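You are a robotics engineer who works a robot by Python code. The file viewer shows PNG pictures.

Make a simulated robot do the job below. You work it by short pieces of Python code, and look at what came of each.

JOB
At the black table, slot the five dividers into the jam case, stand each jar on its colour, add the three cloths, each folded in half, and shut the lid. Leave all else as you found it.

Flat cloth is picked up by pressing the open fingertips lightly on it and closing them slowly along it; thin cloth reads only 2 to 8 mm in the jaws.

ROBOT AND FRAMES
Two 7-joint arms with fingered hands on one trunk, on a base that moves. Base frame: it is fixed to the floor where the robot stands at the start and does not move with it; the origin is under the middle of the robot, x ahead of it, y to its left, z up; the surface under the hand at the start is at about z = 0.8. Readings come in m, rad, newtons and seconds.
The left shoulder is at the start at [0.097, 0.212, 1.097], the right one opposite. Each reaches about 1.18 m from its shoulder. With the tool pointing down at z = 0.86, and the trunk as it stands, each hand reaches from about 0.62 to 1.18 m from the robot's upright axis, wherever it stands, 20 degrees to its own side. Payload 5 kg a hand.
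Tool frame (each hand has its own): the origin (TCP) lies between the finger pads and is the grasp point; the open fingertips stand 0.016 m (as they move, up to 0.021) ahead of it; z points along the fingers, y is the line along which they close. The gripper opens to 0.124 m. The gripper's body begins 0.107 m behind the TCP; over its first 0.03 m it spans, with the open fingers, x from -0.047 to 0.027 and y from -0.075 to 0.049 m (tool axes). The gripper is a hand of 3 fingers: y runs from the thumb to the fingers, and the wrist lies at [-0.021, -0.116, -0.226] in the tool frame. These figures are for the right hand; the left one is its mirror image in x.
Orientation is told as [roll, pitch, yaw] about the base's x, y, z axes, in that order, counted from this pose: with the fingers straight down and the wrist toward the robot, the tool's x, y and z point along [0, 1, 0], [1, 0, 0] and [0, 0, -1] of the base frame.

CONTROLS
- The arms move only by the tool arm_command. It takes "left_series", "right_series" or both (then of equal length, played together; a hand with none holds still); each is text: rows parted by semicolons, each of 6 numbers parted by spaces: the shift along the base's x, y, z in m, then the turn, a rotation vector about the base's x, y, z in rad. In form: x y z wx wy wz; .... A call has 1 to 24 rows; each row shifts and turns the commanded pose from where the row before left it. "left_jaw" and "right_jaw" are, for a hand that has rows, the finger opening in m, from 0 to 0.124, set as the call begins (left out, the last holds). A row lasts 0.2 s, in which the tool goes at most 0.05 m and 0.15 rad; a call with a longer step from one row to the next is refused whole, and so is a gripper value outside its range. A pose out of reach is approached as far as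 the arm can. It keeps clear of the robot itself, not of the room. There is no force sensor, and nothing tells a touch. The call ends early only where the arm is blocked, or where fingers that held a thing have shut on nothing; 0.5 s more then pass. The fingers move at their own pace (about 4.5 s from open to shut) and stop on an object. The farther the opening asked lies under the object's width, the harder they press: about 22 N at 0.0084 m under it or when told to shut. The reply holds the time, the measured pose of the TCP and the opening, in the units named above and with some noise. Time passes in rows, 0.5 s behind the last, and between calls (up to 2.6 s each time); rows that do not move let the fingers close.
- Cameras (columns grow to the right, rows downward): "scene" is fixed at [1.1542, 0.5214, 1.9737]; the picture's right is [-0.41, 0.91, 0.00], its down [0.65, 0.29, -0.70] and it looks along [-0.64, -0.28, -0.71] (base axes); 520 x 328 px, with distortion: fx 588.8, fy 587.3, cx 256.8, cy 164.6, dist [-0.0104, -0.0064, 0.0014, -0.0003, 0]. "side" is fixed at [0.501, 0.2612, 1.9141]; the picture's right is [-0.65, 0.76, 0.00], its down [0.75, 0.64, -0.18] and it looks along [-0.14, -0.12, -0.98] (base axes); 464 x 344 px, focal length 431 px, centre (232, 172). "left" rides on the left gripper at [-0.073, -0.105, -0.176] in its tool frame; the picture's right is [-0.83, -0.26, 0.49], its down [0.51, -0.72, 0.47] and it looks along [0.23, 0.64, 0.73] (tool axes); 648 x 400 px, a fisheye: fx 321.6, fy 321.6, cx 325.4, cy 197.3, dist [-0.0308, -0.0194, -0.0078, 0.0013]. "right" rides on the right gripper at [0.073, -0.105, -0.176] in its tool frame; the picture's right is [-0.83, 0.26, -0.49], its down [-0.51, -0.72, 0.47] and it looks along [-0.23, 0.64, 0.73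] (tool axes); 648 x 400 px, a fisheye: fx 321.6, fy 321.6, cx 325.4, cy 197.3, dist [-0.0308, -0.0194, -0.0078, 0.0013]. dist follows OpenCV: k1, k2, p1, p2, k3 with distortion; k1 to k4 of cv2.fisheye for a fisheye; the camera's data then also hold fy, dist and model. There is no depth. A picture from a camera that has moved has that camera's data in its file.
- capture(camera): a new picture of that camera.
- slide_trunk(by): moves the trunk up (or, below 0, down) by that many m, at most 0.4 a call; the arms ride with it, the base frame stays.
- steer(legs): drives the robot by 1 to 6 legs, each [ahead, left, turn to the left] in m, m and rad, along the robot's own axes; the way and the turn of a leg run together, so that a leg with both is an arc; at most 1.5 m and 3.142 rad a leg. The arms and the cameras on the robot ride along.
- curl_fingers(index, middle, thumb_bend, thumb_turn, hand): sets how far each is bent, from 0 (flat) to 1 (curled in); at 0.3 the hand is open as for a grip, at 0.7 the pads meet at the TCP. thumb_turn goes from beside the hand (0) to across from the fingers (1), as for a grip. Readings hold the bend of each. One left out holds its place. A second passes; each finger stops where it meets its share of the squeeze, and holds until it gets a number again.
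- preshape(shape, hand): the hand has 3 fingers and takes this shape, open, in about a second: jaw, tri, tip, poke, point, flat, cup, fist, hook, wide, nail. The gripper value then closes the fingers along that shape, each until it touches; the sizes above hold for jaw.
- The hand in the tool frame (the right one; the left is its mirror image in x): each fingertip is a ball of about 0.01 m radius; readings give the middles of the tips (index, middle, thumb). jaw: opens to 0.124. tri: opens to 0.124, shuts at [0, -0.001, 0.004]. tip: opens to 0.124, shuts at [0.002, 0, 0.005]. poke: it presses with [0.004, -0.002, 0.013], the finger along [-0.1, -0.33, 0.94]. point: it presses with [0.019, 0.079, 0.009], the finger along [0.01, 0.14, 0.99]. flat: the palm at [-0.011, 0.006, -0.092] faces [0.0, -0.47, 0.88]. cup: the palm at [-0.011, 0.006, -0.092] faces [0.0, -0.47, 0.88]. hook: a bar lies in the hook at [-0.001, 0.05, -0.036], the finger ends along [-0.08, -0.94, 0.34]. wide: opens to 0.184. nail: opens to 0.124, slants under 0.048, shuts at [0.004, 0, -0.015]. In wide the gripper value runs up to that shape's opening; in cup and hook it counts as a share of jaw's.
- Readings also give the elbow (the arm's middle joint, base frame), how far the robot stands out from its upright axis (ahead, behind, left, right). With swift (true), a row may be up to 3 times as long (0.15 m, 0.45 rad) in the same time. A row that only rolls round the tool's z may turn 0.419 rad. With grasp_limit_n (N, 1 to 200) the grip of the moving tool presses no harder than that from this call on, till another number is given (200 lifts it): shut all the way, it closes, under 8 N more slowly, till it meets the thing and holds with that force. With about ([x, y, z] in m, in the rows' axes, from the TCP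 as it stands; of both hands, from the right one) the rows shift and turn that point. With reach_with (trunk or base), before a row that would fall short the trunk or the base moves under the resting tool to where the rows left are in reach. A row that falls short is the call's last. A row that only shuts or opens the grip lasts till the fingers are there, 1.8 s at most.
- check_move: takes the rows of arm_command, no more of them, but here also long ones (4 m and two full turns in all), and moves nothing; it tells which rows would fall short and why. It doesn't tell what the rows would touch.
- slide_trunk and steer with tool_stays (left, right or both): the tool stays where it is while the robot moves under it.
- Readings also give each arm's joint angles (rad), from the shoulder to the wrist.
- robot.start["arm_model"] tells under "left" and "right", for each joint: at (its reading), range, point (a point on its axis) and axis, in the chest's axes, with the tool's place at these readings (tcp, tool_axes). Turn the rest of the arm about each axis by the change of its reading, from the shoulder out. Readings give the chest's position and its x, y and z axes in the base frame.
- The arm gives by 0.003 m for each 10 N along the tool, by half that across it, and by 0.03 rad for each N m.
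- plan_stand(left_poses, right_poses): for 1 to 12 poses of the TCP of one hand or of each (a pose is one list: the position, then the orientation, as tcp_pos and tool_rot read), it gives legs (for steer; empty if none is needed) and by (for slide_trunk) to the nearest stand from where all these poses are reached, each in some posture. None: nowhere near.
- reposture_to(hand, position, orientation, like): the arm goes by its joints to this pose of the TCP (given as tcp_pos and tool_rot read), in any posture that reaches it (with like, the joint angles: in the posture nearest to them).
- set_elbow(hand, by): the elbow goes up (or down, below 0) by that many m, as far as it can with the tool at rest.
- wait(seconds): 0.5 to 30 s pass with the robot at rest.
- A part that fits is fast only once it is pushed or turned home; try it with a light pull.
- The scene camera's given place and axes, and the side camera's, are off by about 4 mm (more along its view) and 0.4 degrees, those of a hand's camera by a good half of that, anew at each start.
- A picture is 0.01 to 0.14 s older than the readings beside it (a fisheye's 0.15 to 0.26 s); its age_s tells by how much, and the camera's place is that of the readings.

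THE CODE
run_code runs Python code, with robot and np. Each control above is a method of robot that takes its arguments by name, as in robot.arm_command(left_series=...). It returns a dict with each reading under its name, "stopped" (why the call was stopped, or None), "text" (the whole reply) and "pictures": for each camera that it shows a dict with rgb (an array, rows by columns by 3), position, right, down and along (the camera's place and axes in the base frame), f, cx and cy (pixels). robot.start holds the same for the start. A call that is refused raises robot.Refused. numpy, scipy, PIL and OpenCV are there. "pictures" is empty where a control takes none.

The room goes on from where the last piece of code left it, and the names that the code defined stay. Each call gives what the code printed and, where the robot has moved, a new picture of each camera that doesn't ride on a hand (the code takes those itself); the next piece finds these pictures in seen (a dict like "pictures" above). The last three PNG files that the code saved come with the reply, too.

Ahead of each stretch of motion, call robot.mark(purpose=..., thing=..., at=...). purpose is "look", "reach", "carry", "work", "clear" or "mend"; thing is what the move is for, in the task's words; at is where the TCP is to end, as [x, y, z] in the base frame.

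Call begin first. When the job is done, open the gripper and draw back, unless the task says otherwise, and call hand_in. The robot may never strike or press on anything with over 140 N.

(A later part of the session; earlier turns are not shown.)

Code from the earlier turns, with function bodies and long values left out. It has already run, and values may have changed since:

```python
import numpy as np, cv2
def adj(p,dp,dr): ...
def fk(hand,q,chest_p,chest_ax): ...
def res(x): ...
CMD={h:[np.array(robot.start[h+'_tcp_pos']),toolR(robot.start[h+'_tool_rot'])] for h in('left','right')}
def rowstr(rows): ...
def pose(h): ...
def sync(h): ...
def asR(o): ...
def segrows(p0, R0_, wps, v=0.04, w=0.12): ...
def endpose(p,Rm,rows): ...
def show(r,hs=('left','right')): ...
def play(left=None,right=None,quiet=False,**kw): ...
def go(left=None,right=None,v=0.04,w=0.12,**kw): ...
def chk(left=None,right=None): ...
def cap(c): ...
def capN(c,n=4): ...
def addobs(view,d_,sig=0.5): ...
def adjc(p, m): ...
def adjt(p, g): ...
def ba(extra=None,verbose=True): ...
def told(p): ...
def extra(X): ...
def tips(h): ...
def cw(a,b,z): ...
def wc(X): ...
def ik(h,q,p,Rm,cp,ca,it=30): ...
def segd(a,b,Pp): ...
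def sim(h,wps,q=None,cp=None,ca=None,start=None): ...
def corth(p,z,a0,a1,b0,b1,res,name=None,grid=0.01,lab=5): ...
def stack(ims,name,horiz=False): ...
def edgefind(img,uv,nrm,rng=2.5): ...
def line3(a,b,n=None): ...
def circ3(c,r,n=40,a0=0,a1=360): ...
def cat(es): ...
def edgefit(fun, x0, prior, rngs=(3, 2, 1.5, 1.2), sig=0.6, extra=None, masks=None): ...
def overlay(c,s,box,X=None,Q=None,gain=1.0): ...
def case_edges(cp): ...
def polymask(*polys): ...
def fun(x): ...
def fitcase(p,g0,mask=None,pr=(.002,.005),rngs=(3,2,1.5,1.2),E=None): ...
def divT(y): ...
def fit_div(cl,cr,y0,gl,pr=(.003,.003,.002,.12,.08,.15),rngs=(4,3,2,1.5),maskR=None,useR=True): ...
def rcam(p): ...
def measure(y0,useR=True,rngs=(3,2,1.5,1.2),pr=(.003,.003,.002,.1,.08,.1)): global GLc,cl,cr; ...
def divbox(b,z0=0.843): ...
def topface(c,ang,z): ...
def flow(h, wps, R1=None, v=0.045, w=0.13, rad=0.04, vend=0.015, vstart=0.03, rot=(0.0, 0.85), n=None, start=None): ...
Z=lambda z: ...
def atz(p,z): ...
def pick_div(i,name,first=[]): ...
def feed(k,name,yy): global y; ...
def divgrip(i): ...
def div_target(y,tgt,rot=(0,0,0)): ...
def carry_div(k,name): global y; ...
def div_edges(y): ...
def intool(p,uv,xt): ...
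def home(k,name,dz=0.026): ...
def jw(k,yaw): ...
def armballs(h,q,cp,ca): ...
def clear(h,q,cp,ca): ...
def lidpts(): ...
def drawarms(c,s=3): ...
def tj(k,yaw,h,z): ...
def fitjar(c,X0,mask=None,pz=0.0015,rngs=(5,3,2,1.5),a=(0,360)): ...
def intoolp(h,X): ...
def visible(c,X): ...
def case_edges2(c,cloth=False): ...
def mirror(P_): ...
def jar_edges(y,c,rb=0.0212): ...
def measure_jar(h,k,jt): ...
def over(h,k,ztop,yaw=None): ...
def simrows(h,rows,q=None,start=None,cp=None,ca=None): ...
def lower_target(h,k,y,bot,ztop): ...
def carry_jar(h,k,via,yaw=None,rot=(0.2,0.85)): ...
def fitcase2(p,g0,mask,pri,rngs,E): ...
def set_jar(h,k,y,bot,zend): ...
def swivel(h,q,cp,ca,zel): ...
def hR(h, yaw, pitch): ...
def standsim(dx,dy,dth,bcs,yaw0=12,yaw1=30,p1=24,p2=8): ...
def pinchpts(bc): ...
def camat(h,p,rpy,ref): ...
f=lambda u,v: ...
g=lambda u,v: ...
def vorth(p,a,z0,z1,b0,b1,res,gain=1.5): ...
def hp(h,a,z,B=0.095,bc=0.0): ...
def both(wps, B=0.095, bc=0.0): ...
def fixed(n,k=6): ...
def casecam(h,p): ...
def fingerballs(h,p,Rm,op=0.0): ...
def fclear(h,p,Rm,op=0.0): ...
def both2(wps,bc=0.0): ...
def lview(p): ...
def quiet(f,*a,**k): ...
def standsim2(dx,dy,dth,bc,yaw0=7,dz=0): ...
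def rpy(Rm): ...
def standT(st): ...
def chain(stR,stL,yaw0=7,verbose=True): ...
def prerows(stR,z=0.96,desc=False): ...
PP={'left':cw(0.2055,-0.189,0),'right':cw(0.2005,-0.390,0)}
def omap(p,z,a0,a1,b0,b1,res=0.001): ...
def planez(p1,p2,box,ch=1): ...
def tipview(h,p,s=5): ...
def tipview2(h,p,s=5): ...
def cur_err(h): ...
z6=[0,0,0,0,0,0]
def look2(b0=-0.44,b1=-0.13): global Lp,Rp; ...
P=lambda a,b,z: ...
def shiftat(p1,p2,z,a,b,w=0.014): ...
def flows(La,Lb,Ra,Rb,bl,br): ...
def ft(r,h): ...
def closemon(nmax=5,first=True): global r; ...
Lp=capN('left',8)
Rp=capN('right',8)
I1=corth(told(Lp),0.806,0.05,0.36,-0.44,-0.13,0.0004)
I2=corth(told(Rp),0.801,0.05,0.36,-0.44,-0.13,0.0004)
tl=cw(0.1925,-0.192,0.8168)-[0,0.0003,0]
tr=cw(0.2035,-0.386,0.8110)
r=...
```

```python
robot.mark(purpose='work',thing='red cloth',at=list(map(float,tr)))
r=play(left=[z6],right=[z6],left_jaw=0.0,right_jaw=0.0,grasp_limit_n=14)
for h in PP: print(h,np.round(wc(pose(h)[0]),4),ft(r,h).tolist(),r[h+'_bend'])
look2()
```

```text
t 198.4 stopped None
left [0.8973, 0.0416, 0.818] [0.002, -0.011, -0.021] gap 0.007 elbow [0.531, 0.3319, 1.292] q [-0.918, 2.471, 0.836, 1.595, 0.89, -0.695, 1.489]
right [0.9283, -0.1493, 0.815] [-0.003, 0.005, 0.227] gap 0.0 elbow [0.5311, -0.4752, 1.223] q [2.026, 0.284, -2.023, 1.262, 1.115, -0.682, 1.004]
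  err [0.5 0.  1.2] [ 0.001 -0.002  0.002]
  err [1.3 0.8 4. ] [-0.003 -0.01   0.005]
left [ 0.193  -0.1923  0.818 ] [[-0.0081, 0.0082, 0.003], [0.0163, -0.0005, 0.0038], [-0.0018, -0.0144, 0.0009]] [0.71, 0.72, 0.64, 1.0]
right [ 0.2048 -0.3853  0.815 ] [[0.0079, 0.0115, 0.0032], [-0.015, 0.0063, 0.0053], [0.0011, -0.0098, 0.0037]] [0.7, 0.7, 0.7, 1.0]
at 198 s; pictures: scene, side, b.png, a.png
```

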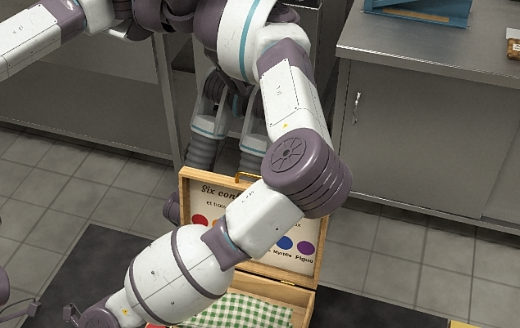

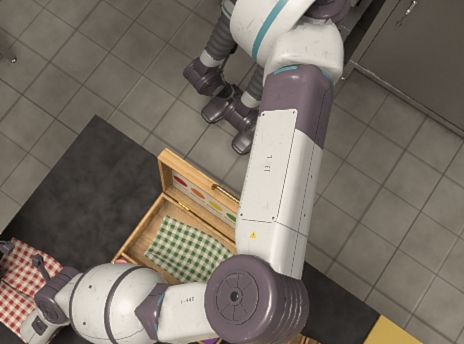

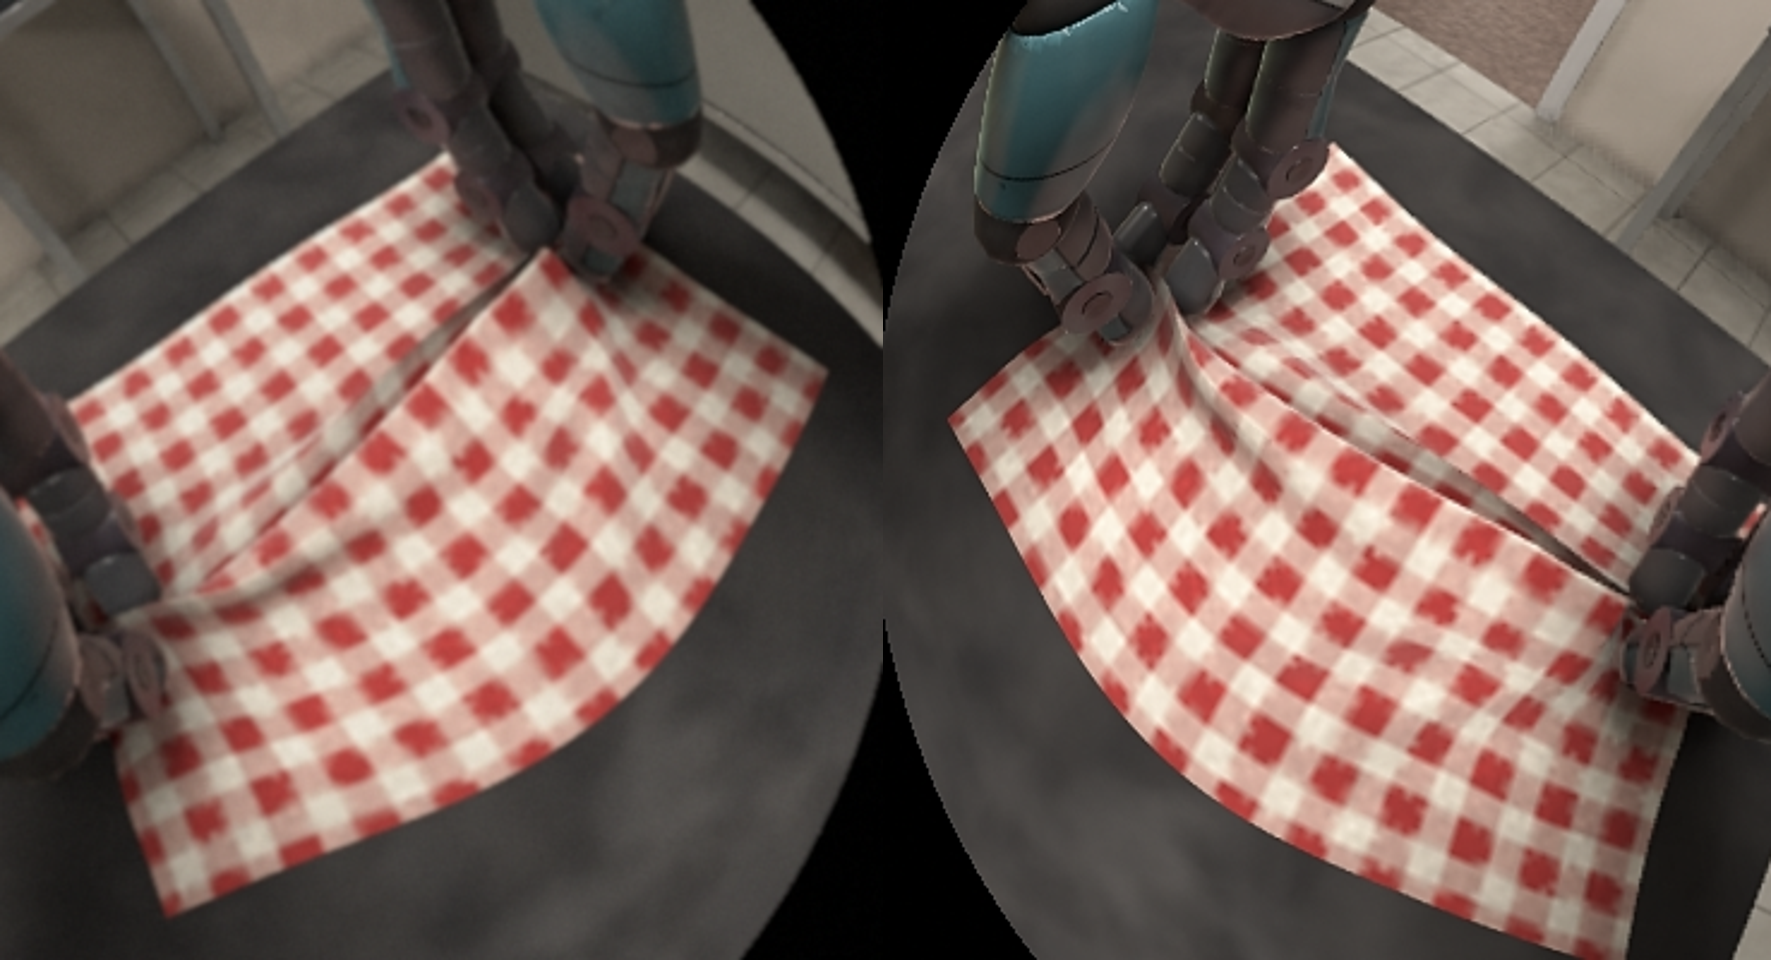

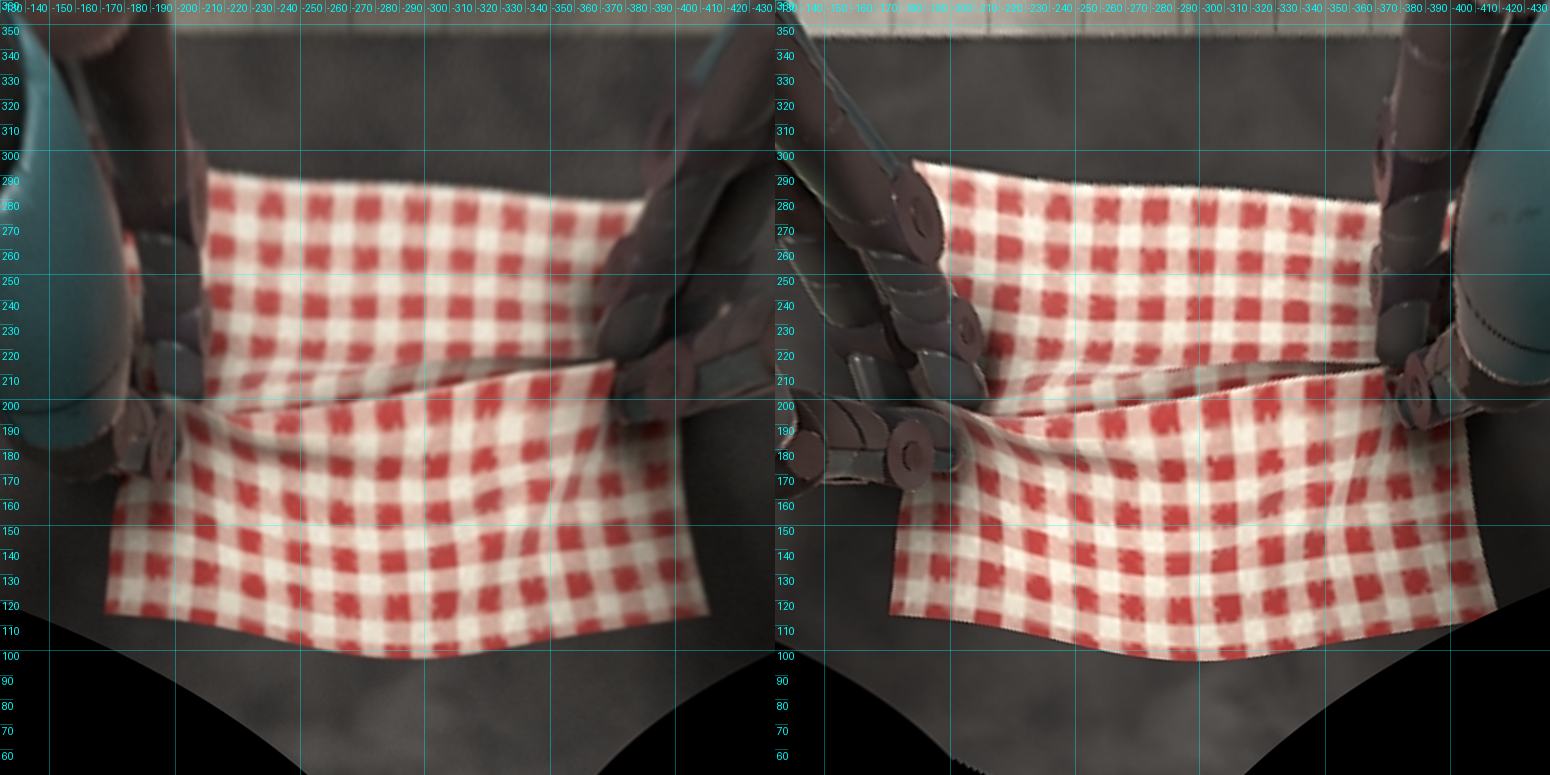

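```python
robot.mark(purpose='work',thing='red cloth (fold)',at=list(map(float,atz(CMD['left'][0],1.05))))
r=go(left=[(atz(CMD['left'][0],0.828),None,2),(atz(CMD['left'][0],0.865),None,2)],right=[(atz(CMD['right'][0],0.822),None,2),(atz(CMD['right'][0],0.859),None,2)])
for h in PP: print(h,np.round(wc(pose(h)[0]),4),ft(r,h).tolist(),r[h+'_bend'])
look2()
```

```text
t 199.7 stopped None
left [0.8967, 0.0417, 0.8649] [0.004, -0.011, -0.023] gap 0.003 elbow [0.522, 0.34, 1.322] q [-0.838, 2.452, 0.829, 1.637, 0.969, -0.723, 1.433]
right [0.9266, -0.15, 0.8583] [-0.004, 0.011, 0.225] gap 0.0 elbow [0.5281, -0.4839, 1.2491] q [2.082, 0.305, -2.007, 1.309, 1.166, -0.724, 0.981]
  err [-0.1  0.1 -0.1] [ 0.003 -0.002 -0.   ]
  err [-0.4  0.1 -0.7] [-0.005 -0.004  0.003]
left [ 0.1924 -0.1922  0.8649] [[-0.0095, 0.0065, 0.004], [0.016, -0.0008, 0.0043], [-0.0014, -0.0117, 0.0016]] [0.71, 0.72, 0.66, 1.0]
right [ 0.2031 -0.3859  0.8583] [[0.0079, 0.0115, 0.0032], [-0.015, 0.0063, 0.0053], [0.0024, -0.0094, 0.003]] [0.7, 0.71, 0.7, 1.0]
at 200 s; pictures: scene, side, b.png, a.png
```

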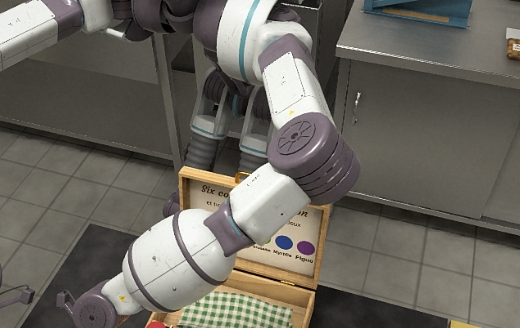

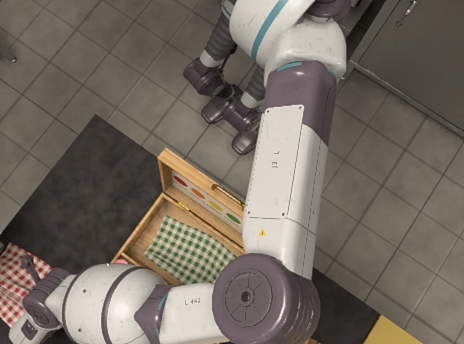

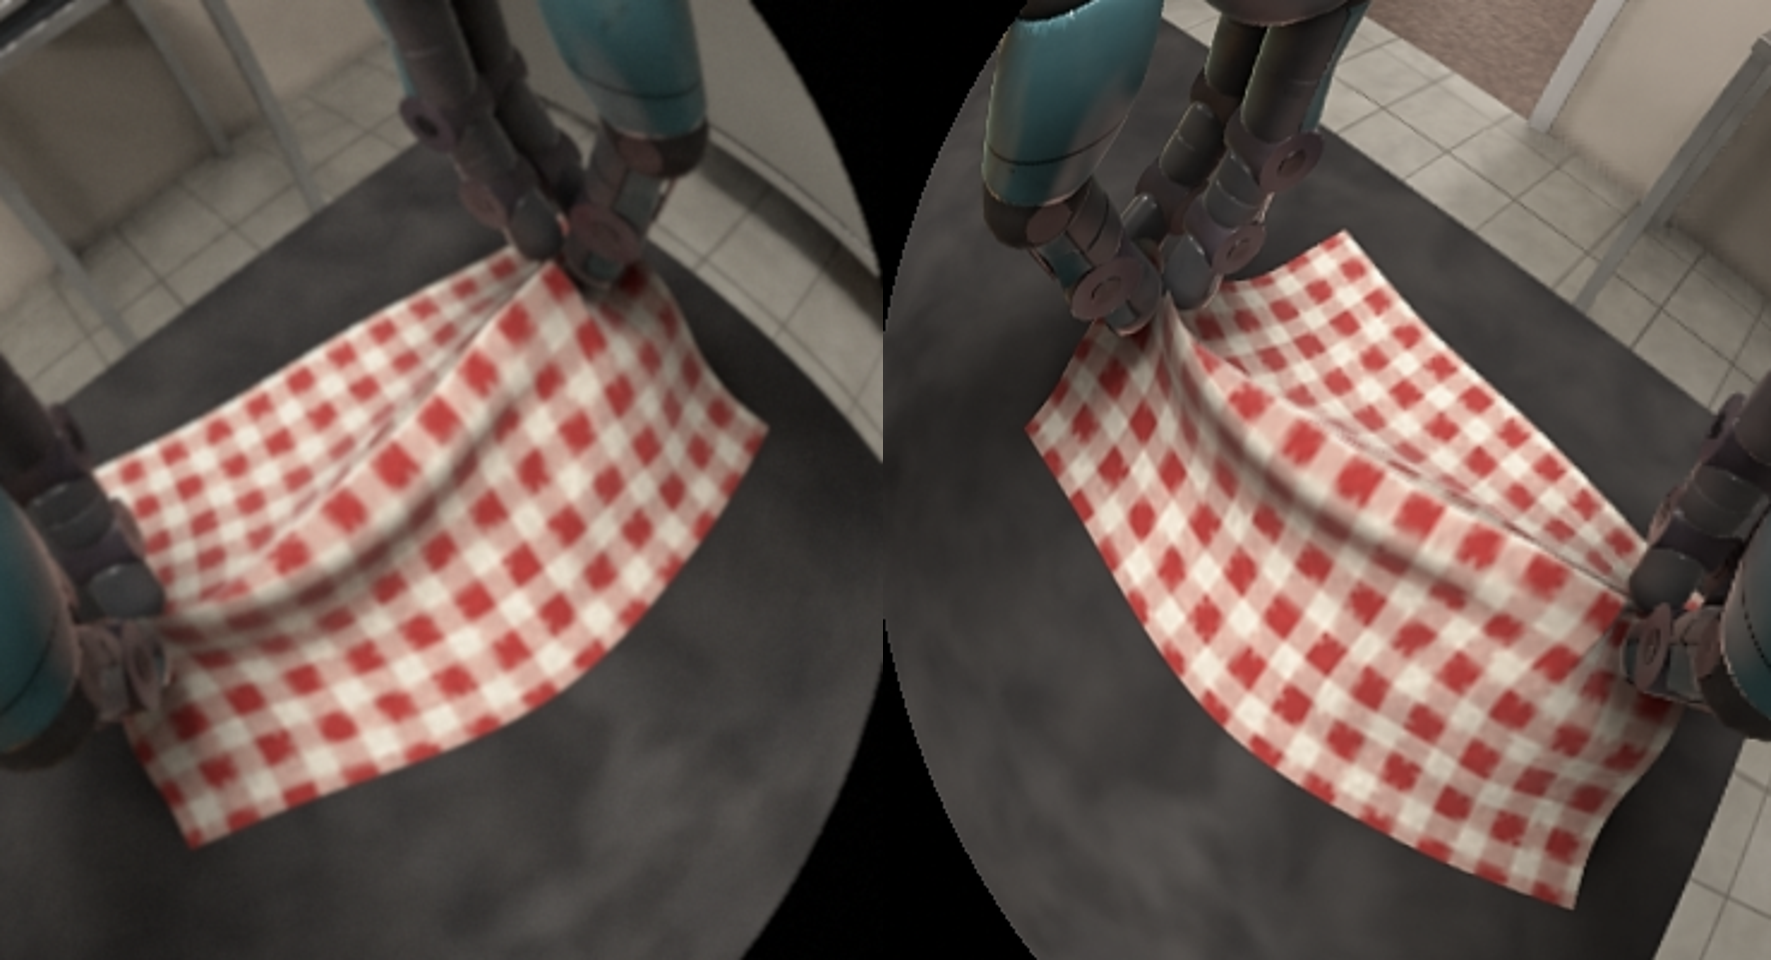

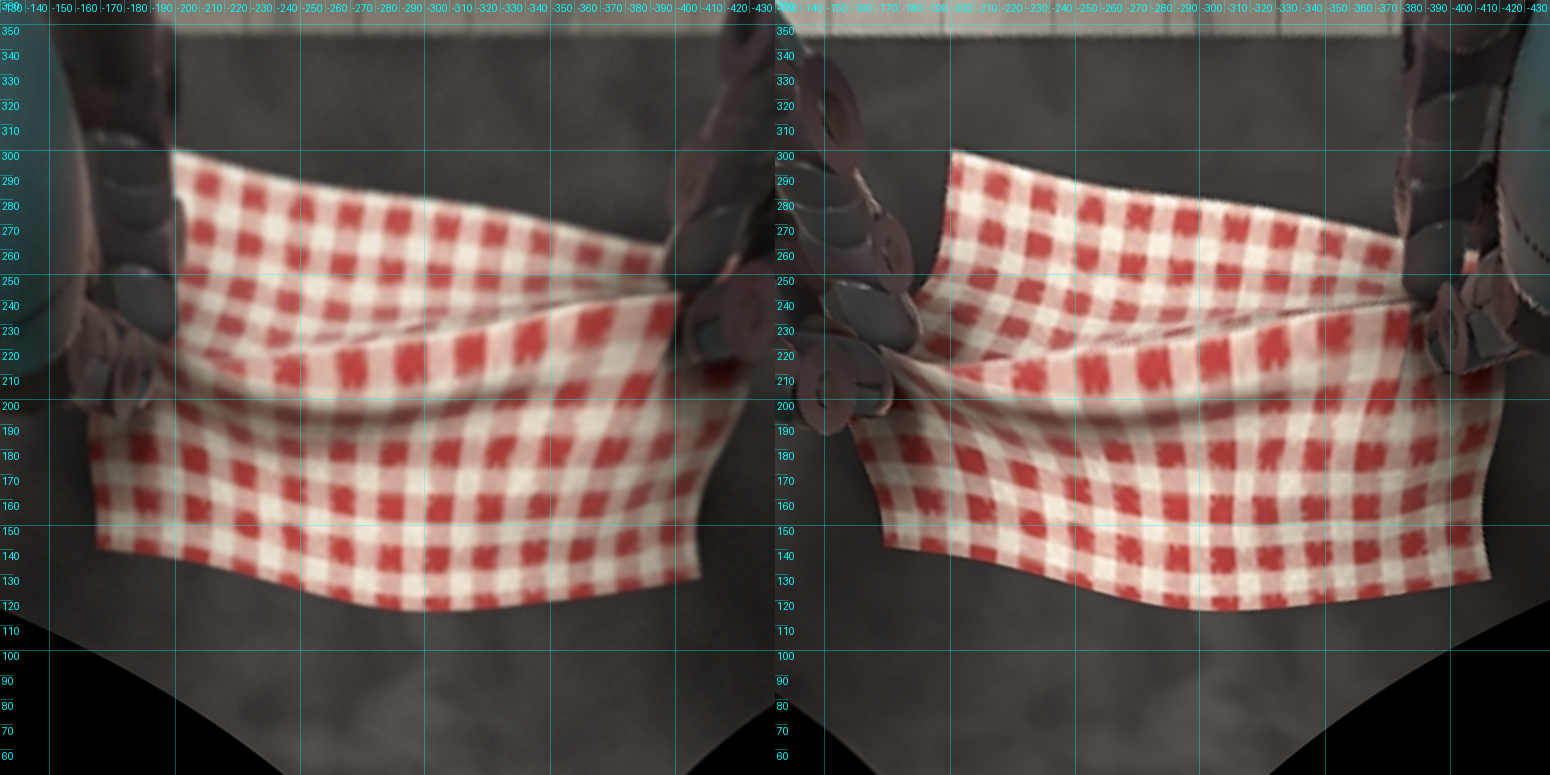

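```python
Lp=capN('left',8);Rp=capN('right',8)
stack([overlay(Rp,6,(50,80,250,260),gain=1.3)],'b.png',True)
stack([overlay(Lp,6,(420,70,620,230),gain=1.3)],'a.png',True)
D=fixed('side',8); stack([overlay(D,8,(0,225,120,344),gain=1.2)],'c.png')
```

```text
at 203 s; pictures: b.png, a.png, c.png
```

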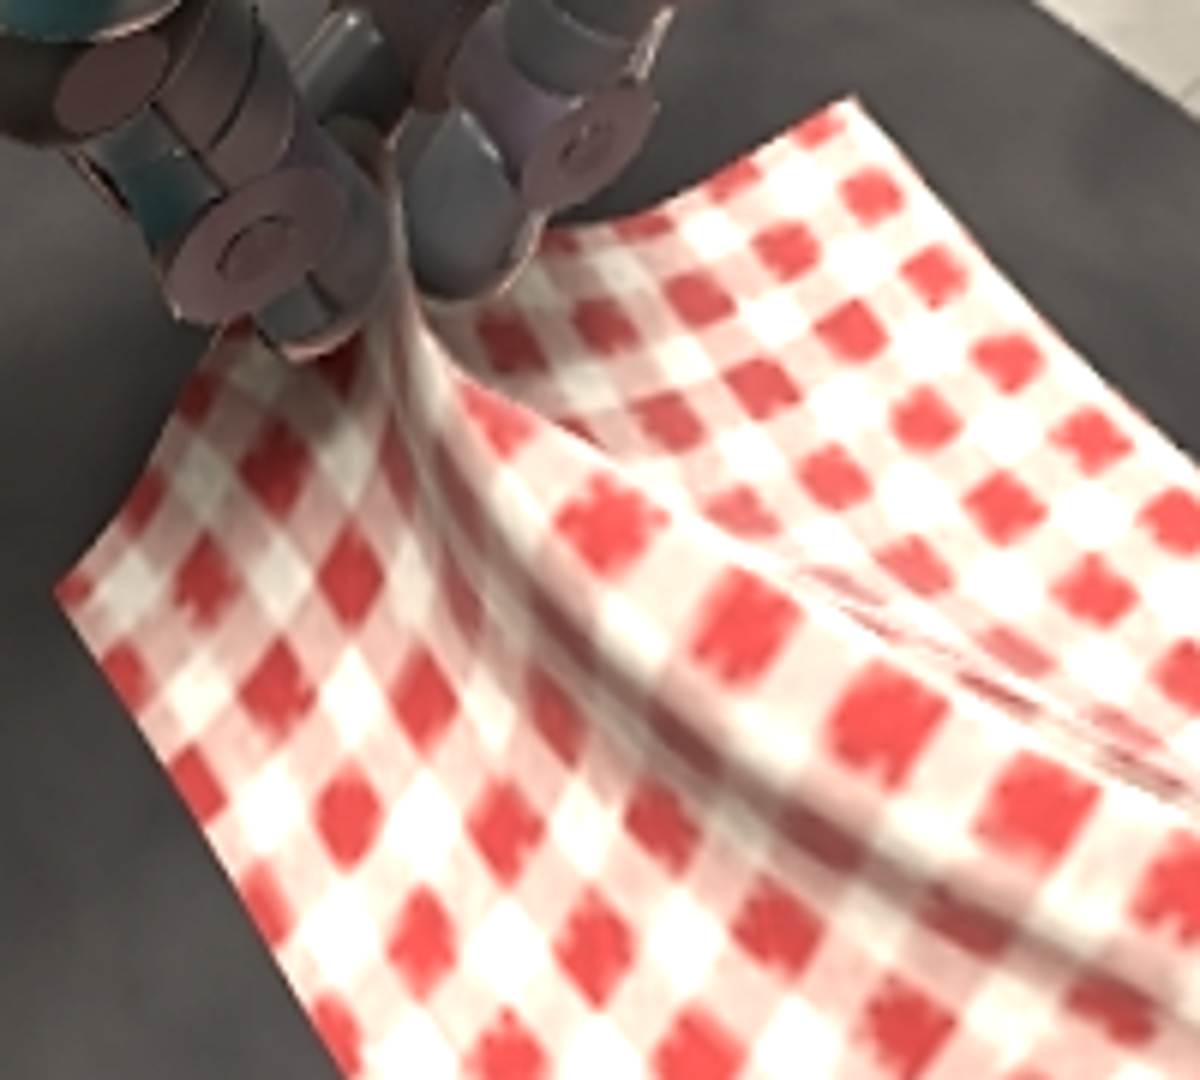

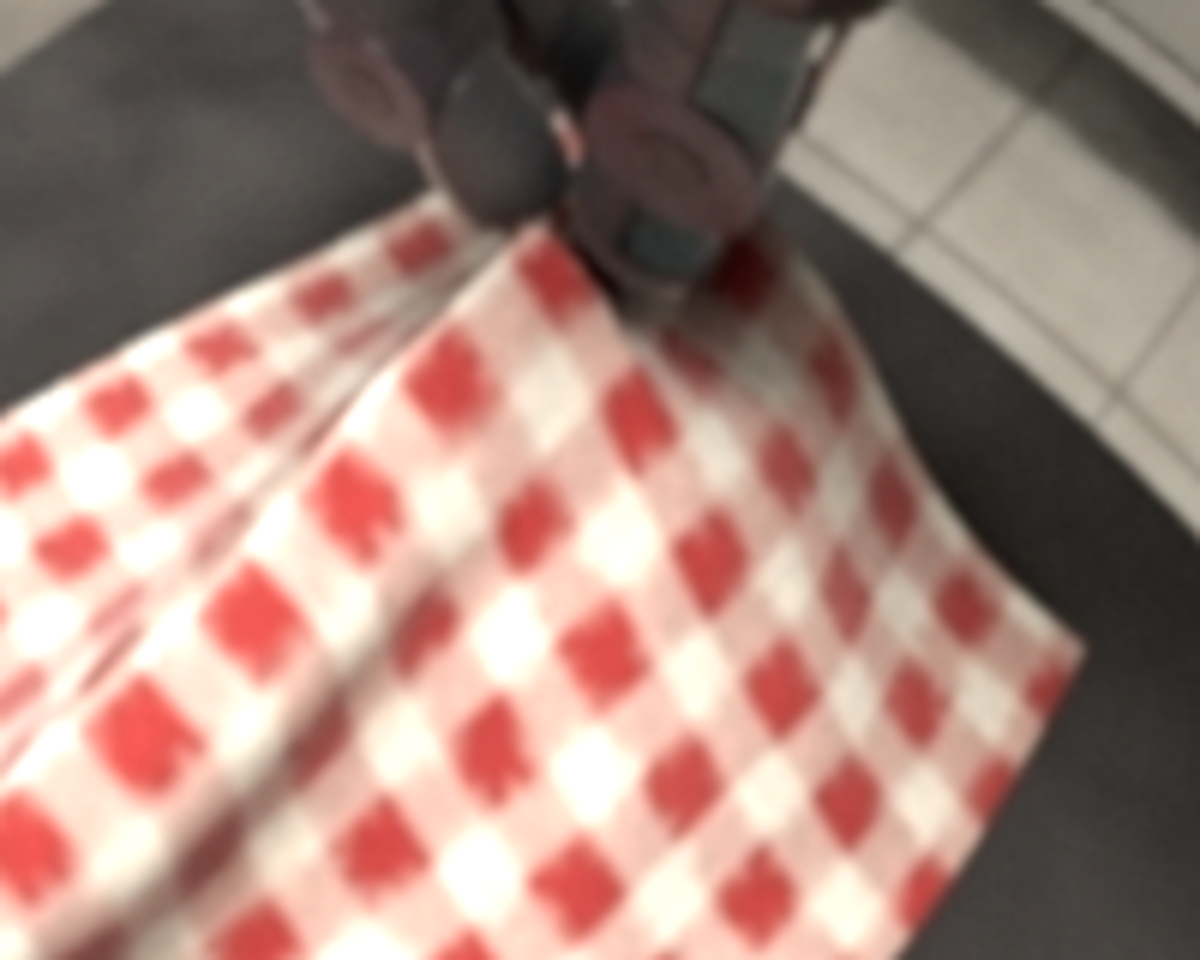

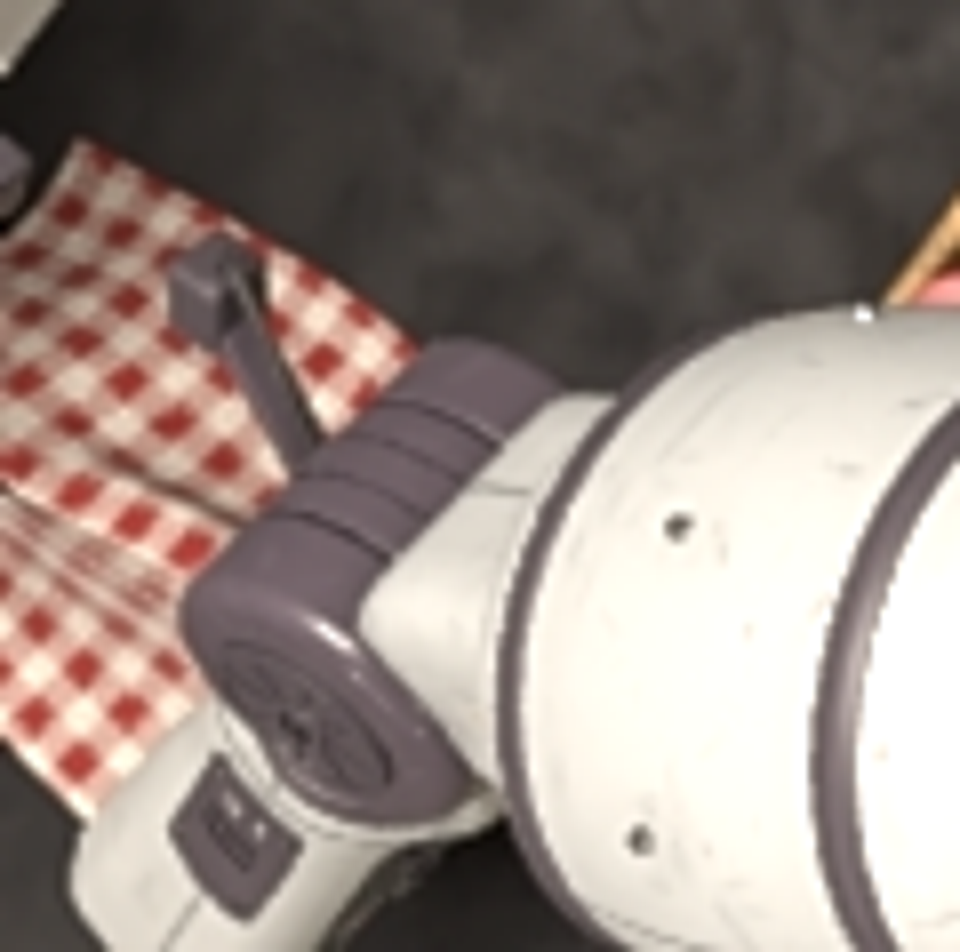

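```python
robot.mark(purpose='mend',thing='red cloth',at=list(map(float,cw(0.222,-0.197,0.828))))
r=go(left=[(cw(0.208,-0.194,0.85),None,2),(cw(0.222,-0.197,0.830),None,2)],quiet=True)
r=go(left=[(CMD['left'][0],None,3),(cw(0.222,-0.195,0.845),None,2),(cw(0.195,-0.192,0.845),hR('left',7,-8),3)],left_jaw=0.046)
look2()
```

```text
t 207.5 stopped None
left [0.8993, 0.0418, 0.845] [0.019, -0.142, -0.021] gap 0.0451 elbow [0.5201, 0.35, 1.295] q [-0.908, 2.426, 0.86, 1.686, 0.658, -0.771, 1.644]
  err [-0.  -0.3  0. ] [ 0.002 -0.003  0.003]
at 207 s; pictures: scene, side, b.png, a.png
```

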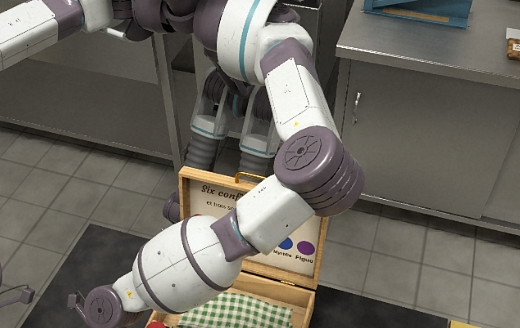

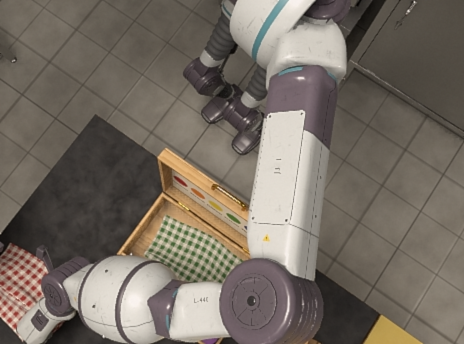

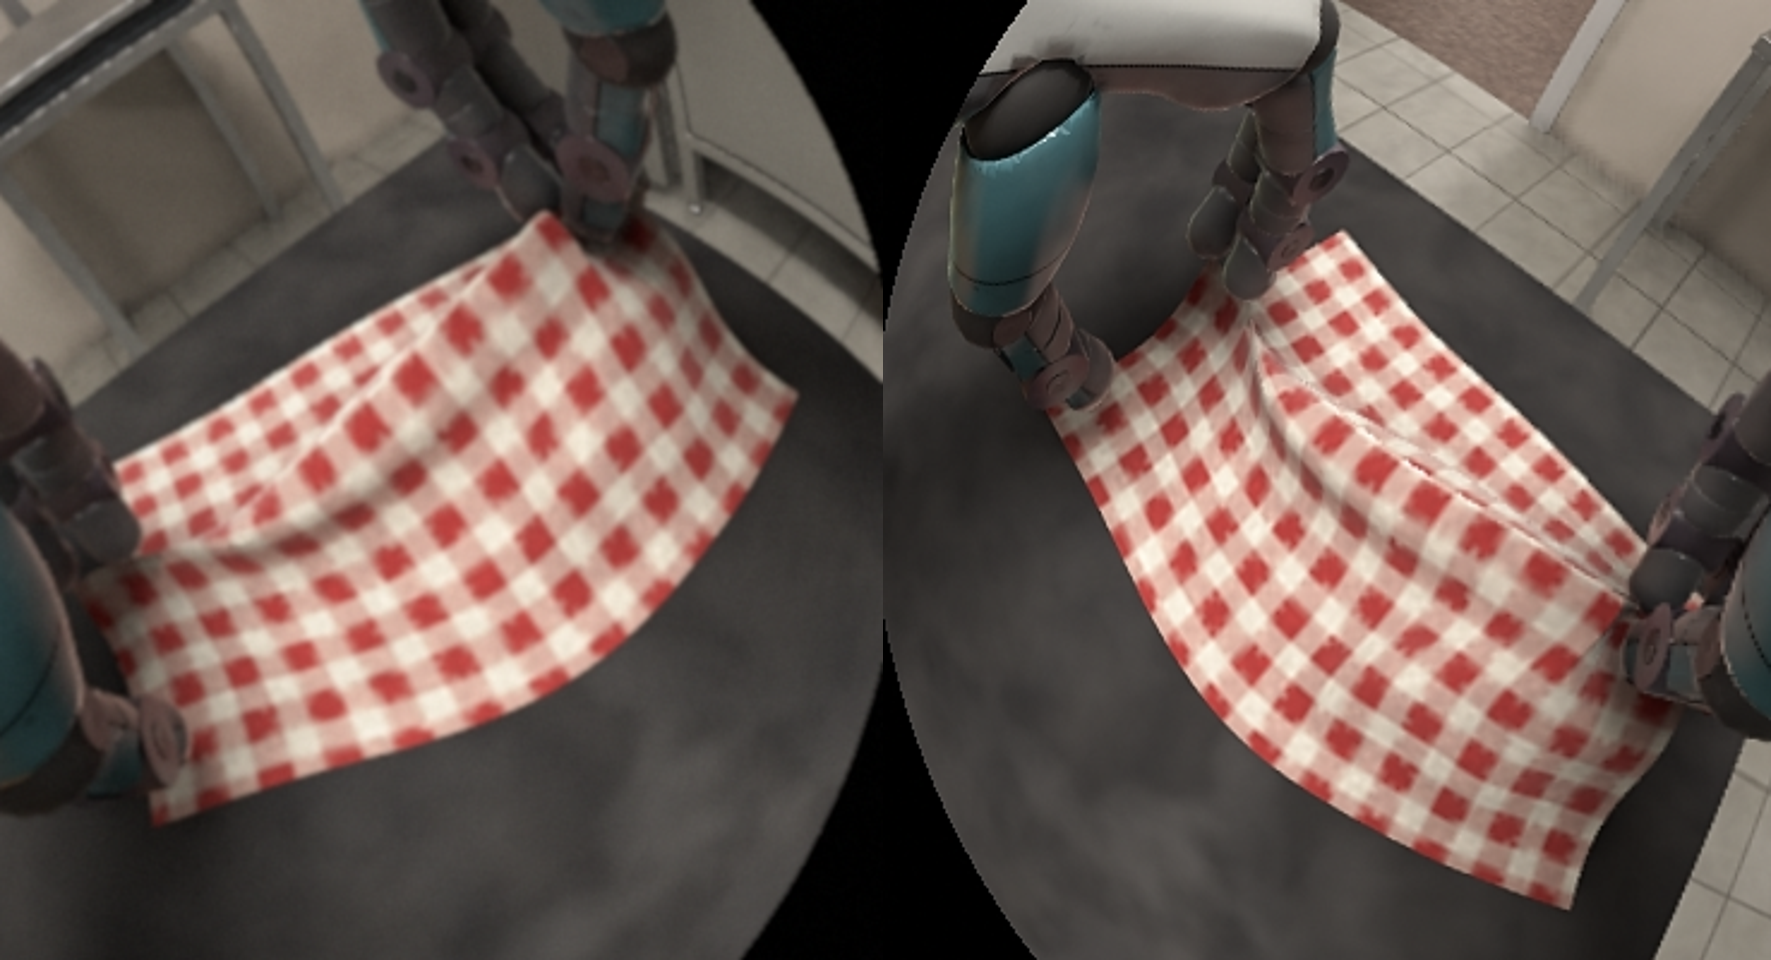

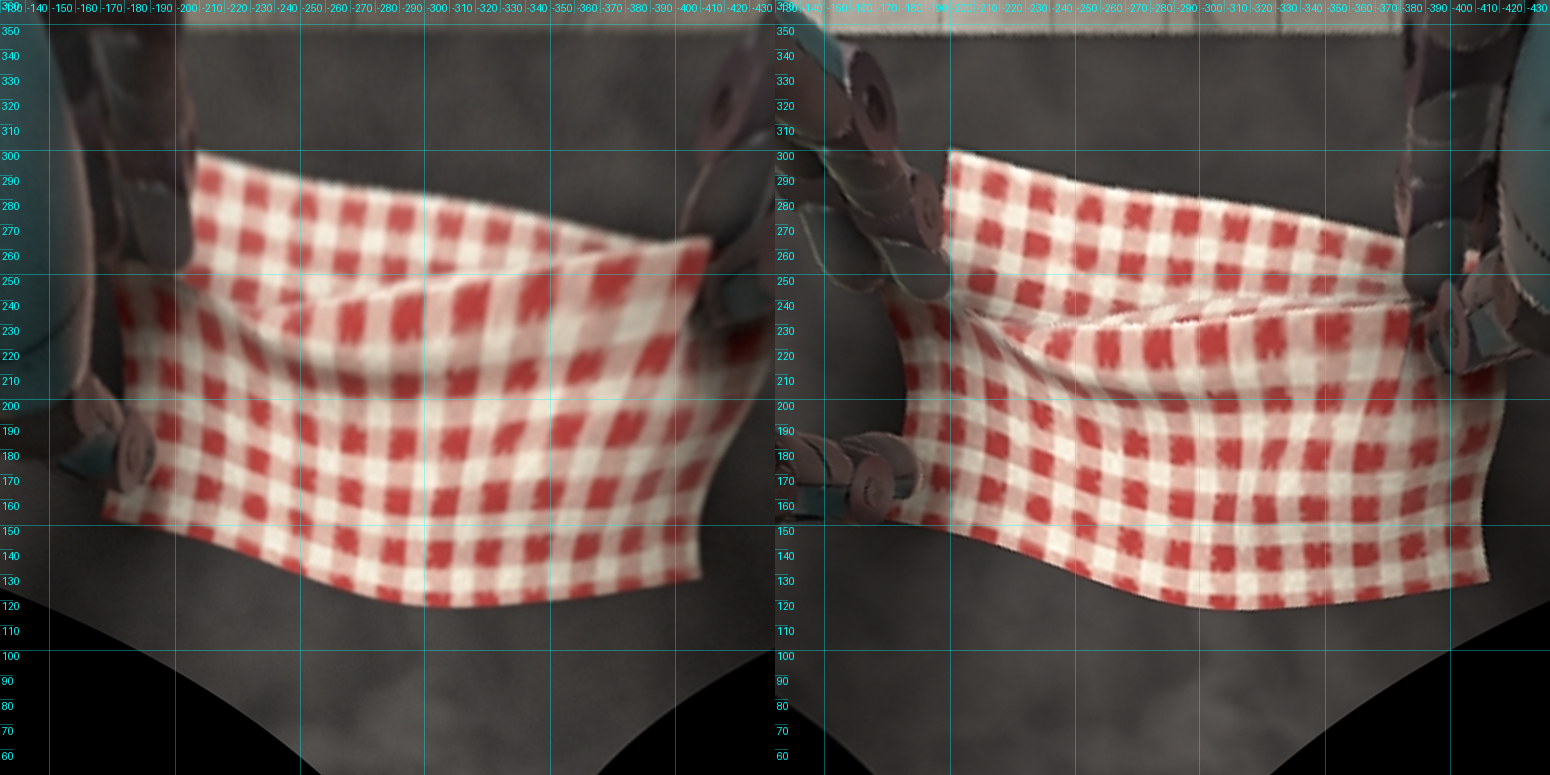

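```python
robot.mark(purpose='mend',thing='red cloth',at=list(map(float,cw(0.146,-0.194,0.8245))))
r=go(left=[(cw(0.194,-0.195,0.8245),hR('left',7,-12),3),(cw(0.194,-0.195,0.8245),None,1),(cw(0.146,-0.194,0.8245),None,7)])
look2()
```

```text
t 210.0 stopped None
left [0.8529, 0.0353, 0.8272] [0.026, -0.209, -0.023] gap 0.0466 elbow [0.509, 0.371, 1.273] q [-0.96, 2.374, 0.883, 1.831, 0.442, -0.895, 1.794]
  err [2.2 0.  2.7] [ 0.    -0.001  0.002]
at 210 s; pictures: scene, side, b.png, a.png
```

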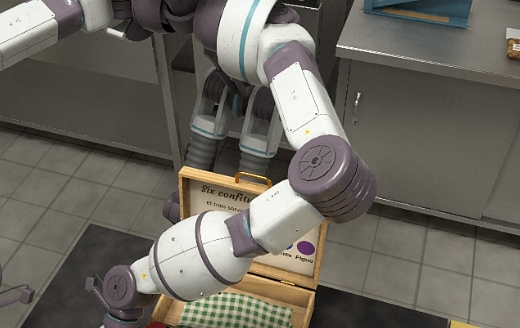

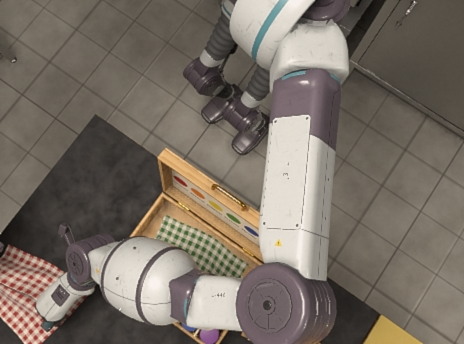

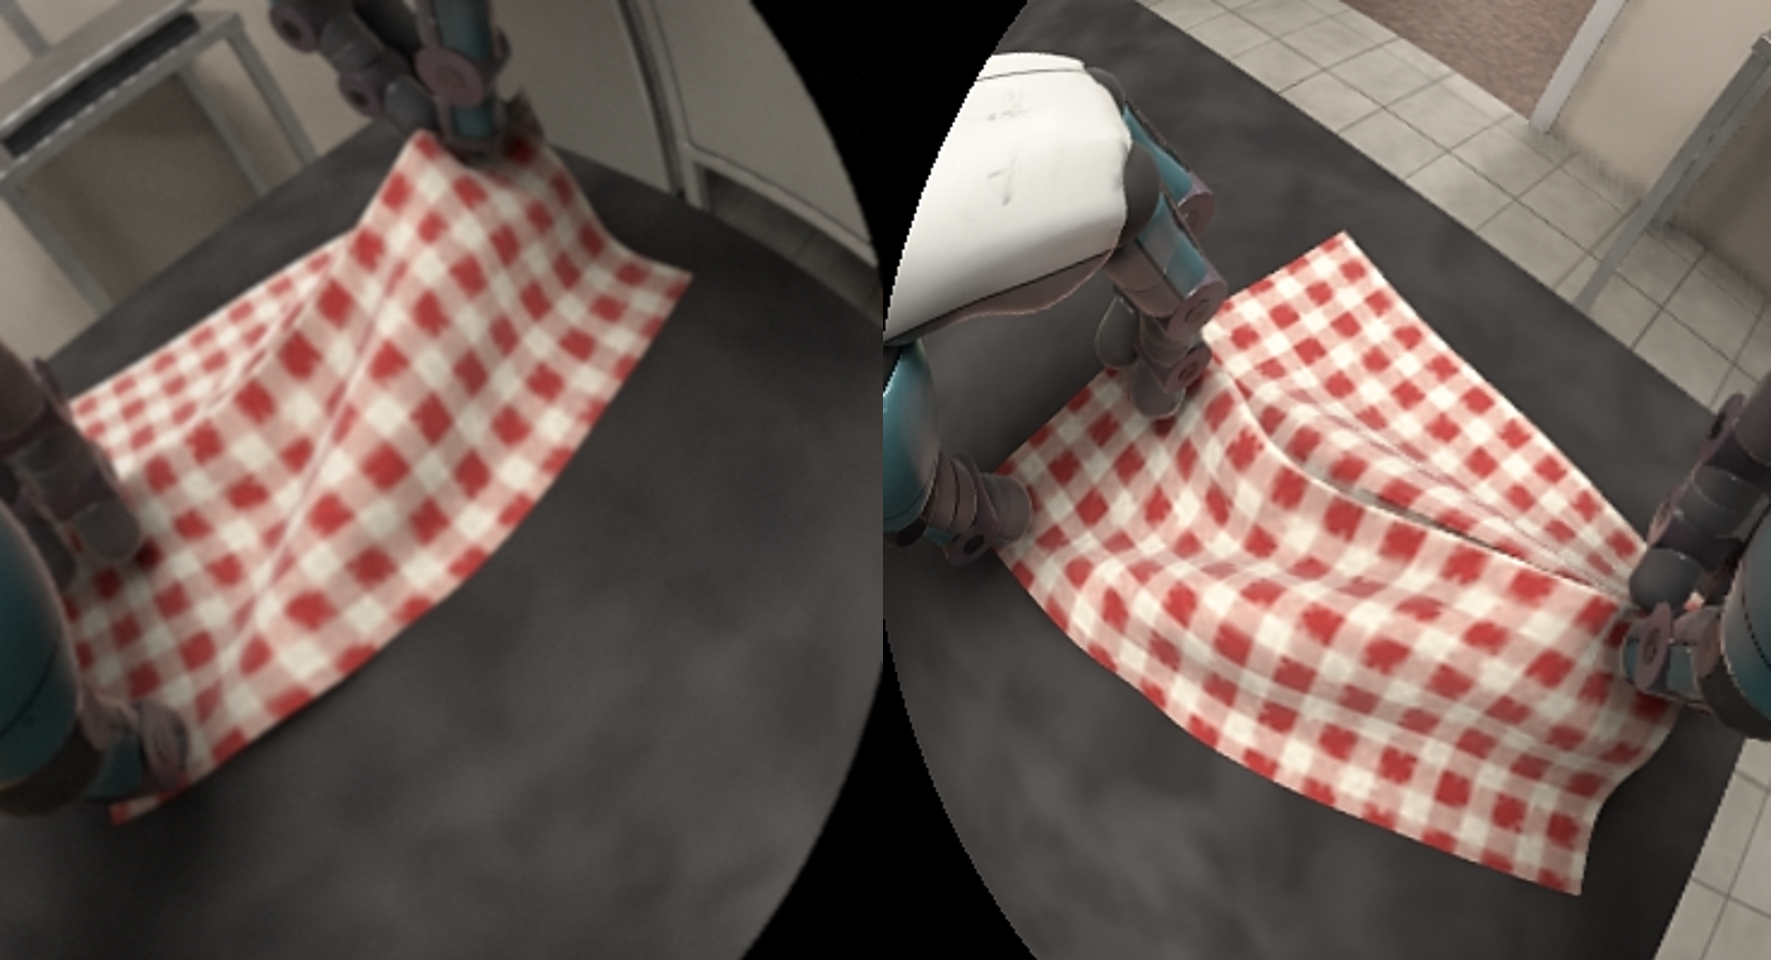

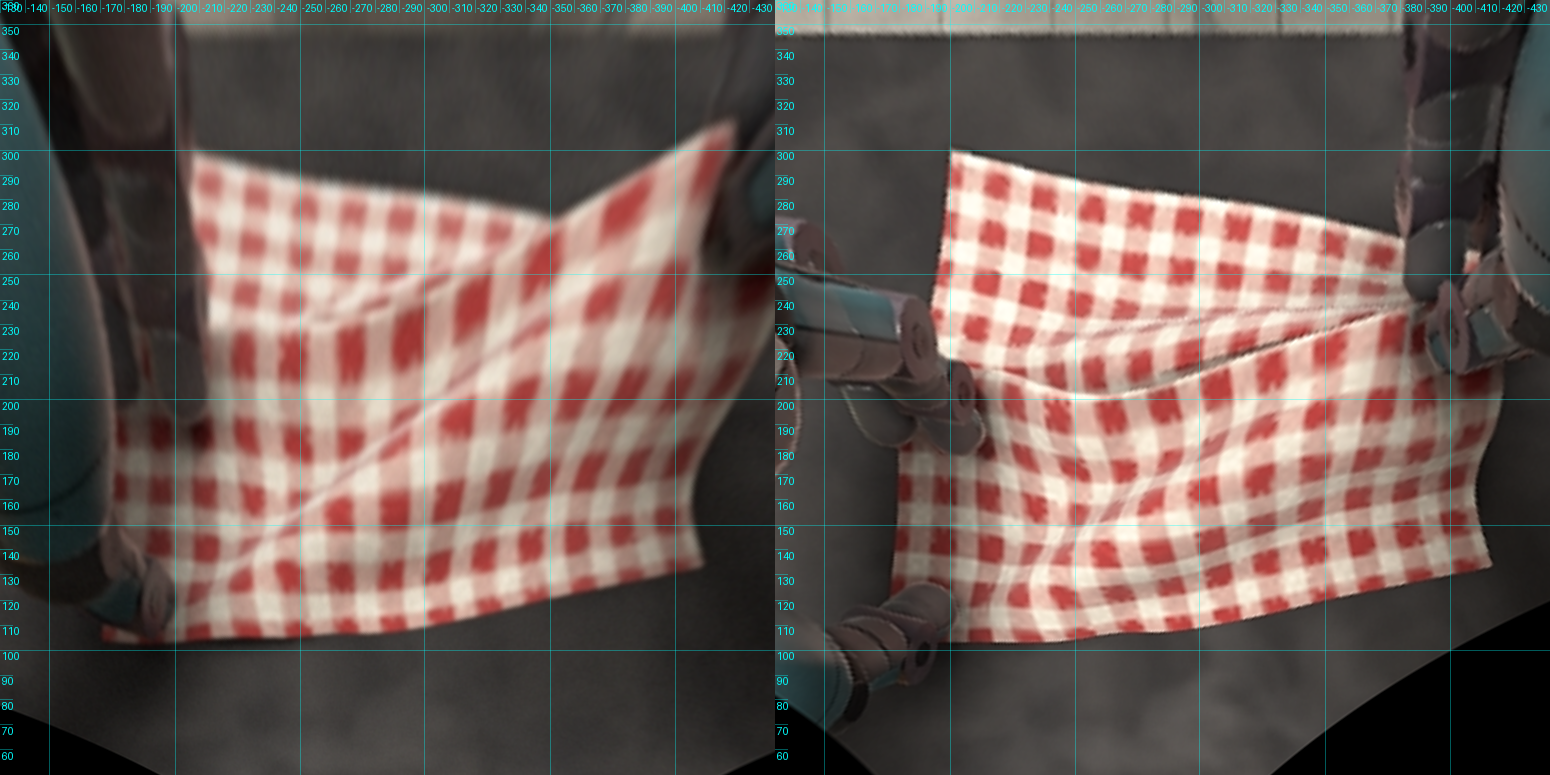

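```python
robot.mark(purpose='mend',thing='red cloth',at=list(map(float,cw(0.199,-0.210,0.817))))
r=go(left=[(cw(0.150,-0.195,0.845),None,2),(cw(0.199,-0.210,0.848),hR('left',14,-0.1),4)],left_jaw=0.040)
print([np.round(wc(t),4) for t in tips('left')])
look2()
stack([overlay(Rp,6,(50,80,250,260),gain=1.2)],'c.png',True)
```

```text
t 212.0 stopped None
left [0.9056, 0.0257, 0.8481] [0.0, -0.003, -0.147] gap 0.0407 elbow [0.5321, 0.3229, 1.3201] q [-0.855, 2.498, 0.794, 1.578, 1.012, -0.599, 1.321]
  err [0.5 1.1 0.1] [-0.001 -0.001 -0.002]
[array([ 0.2263, -0.2243,  0.8432]), array([ 0.2329, -0.2005,  0.8431]), array([ 0.1693, -0.201 ,  0.8455])]
at 212 s; pictures: scene, side, b.png, a.png, c.png
```

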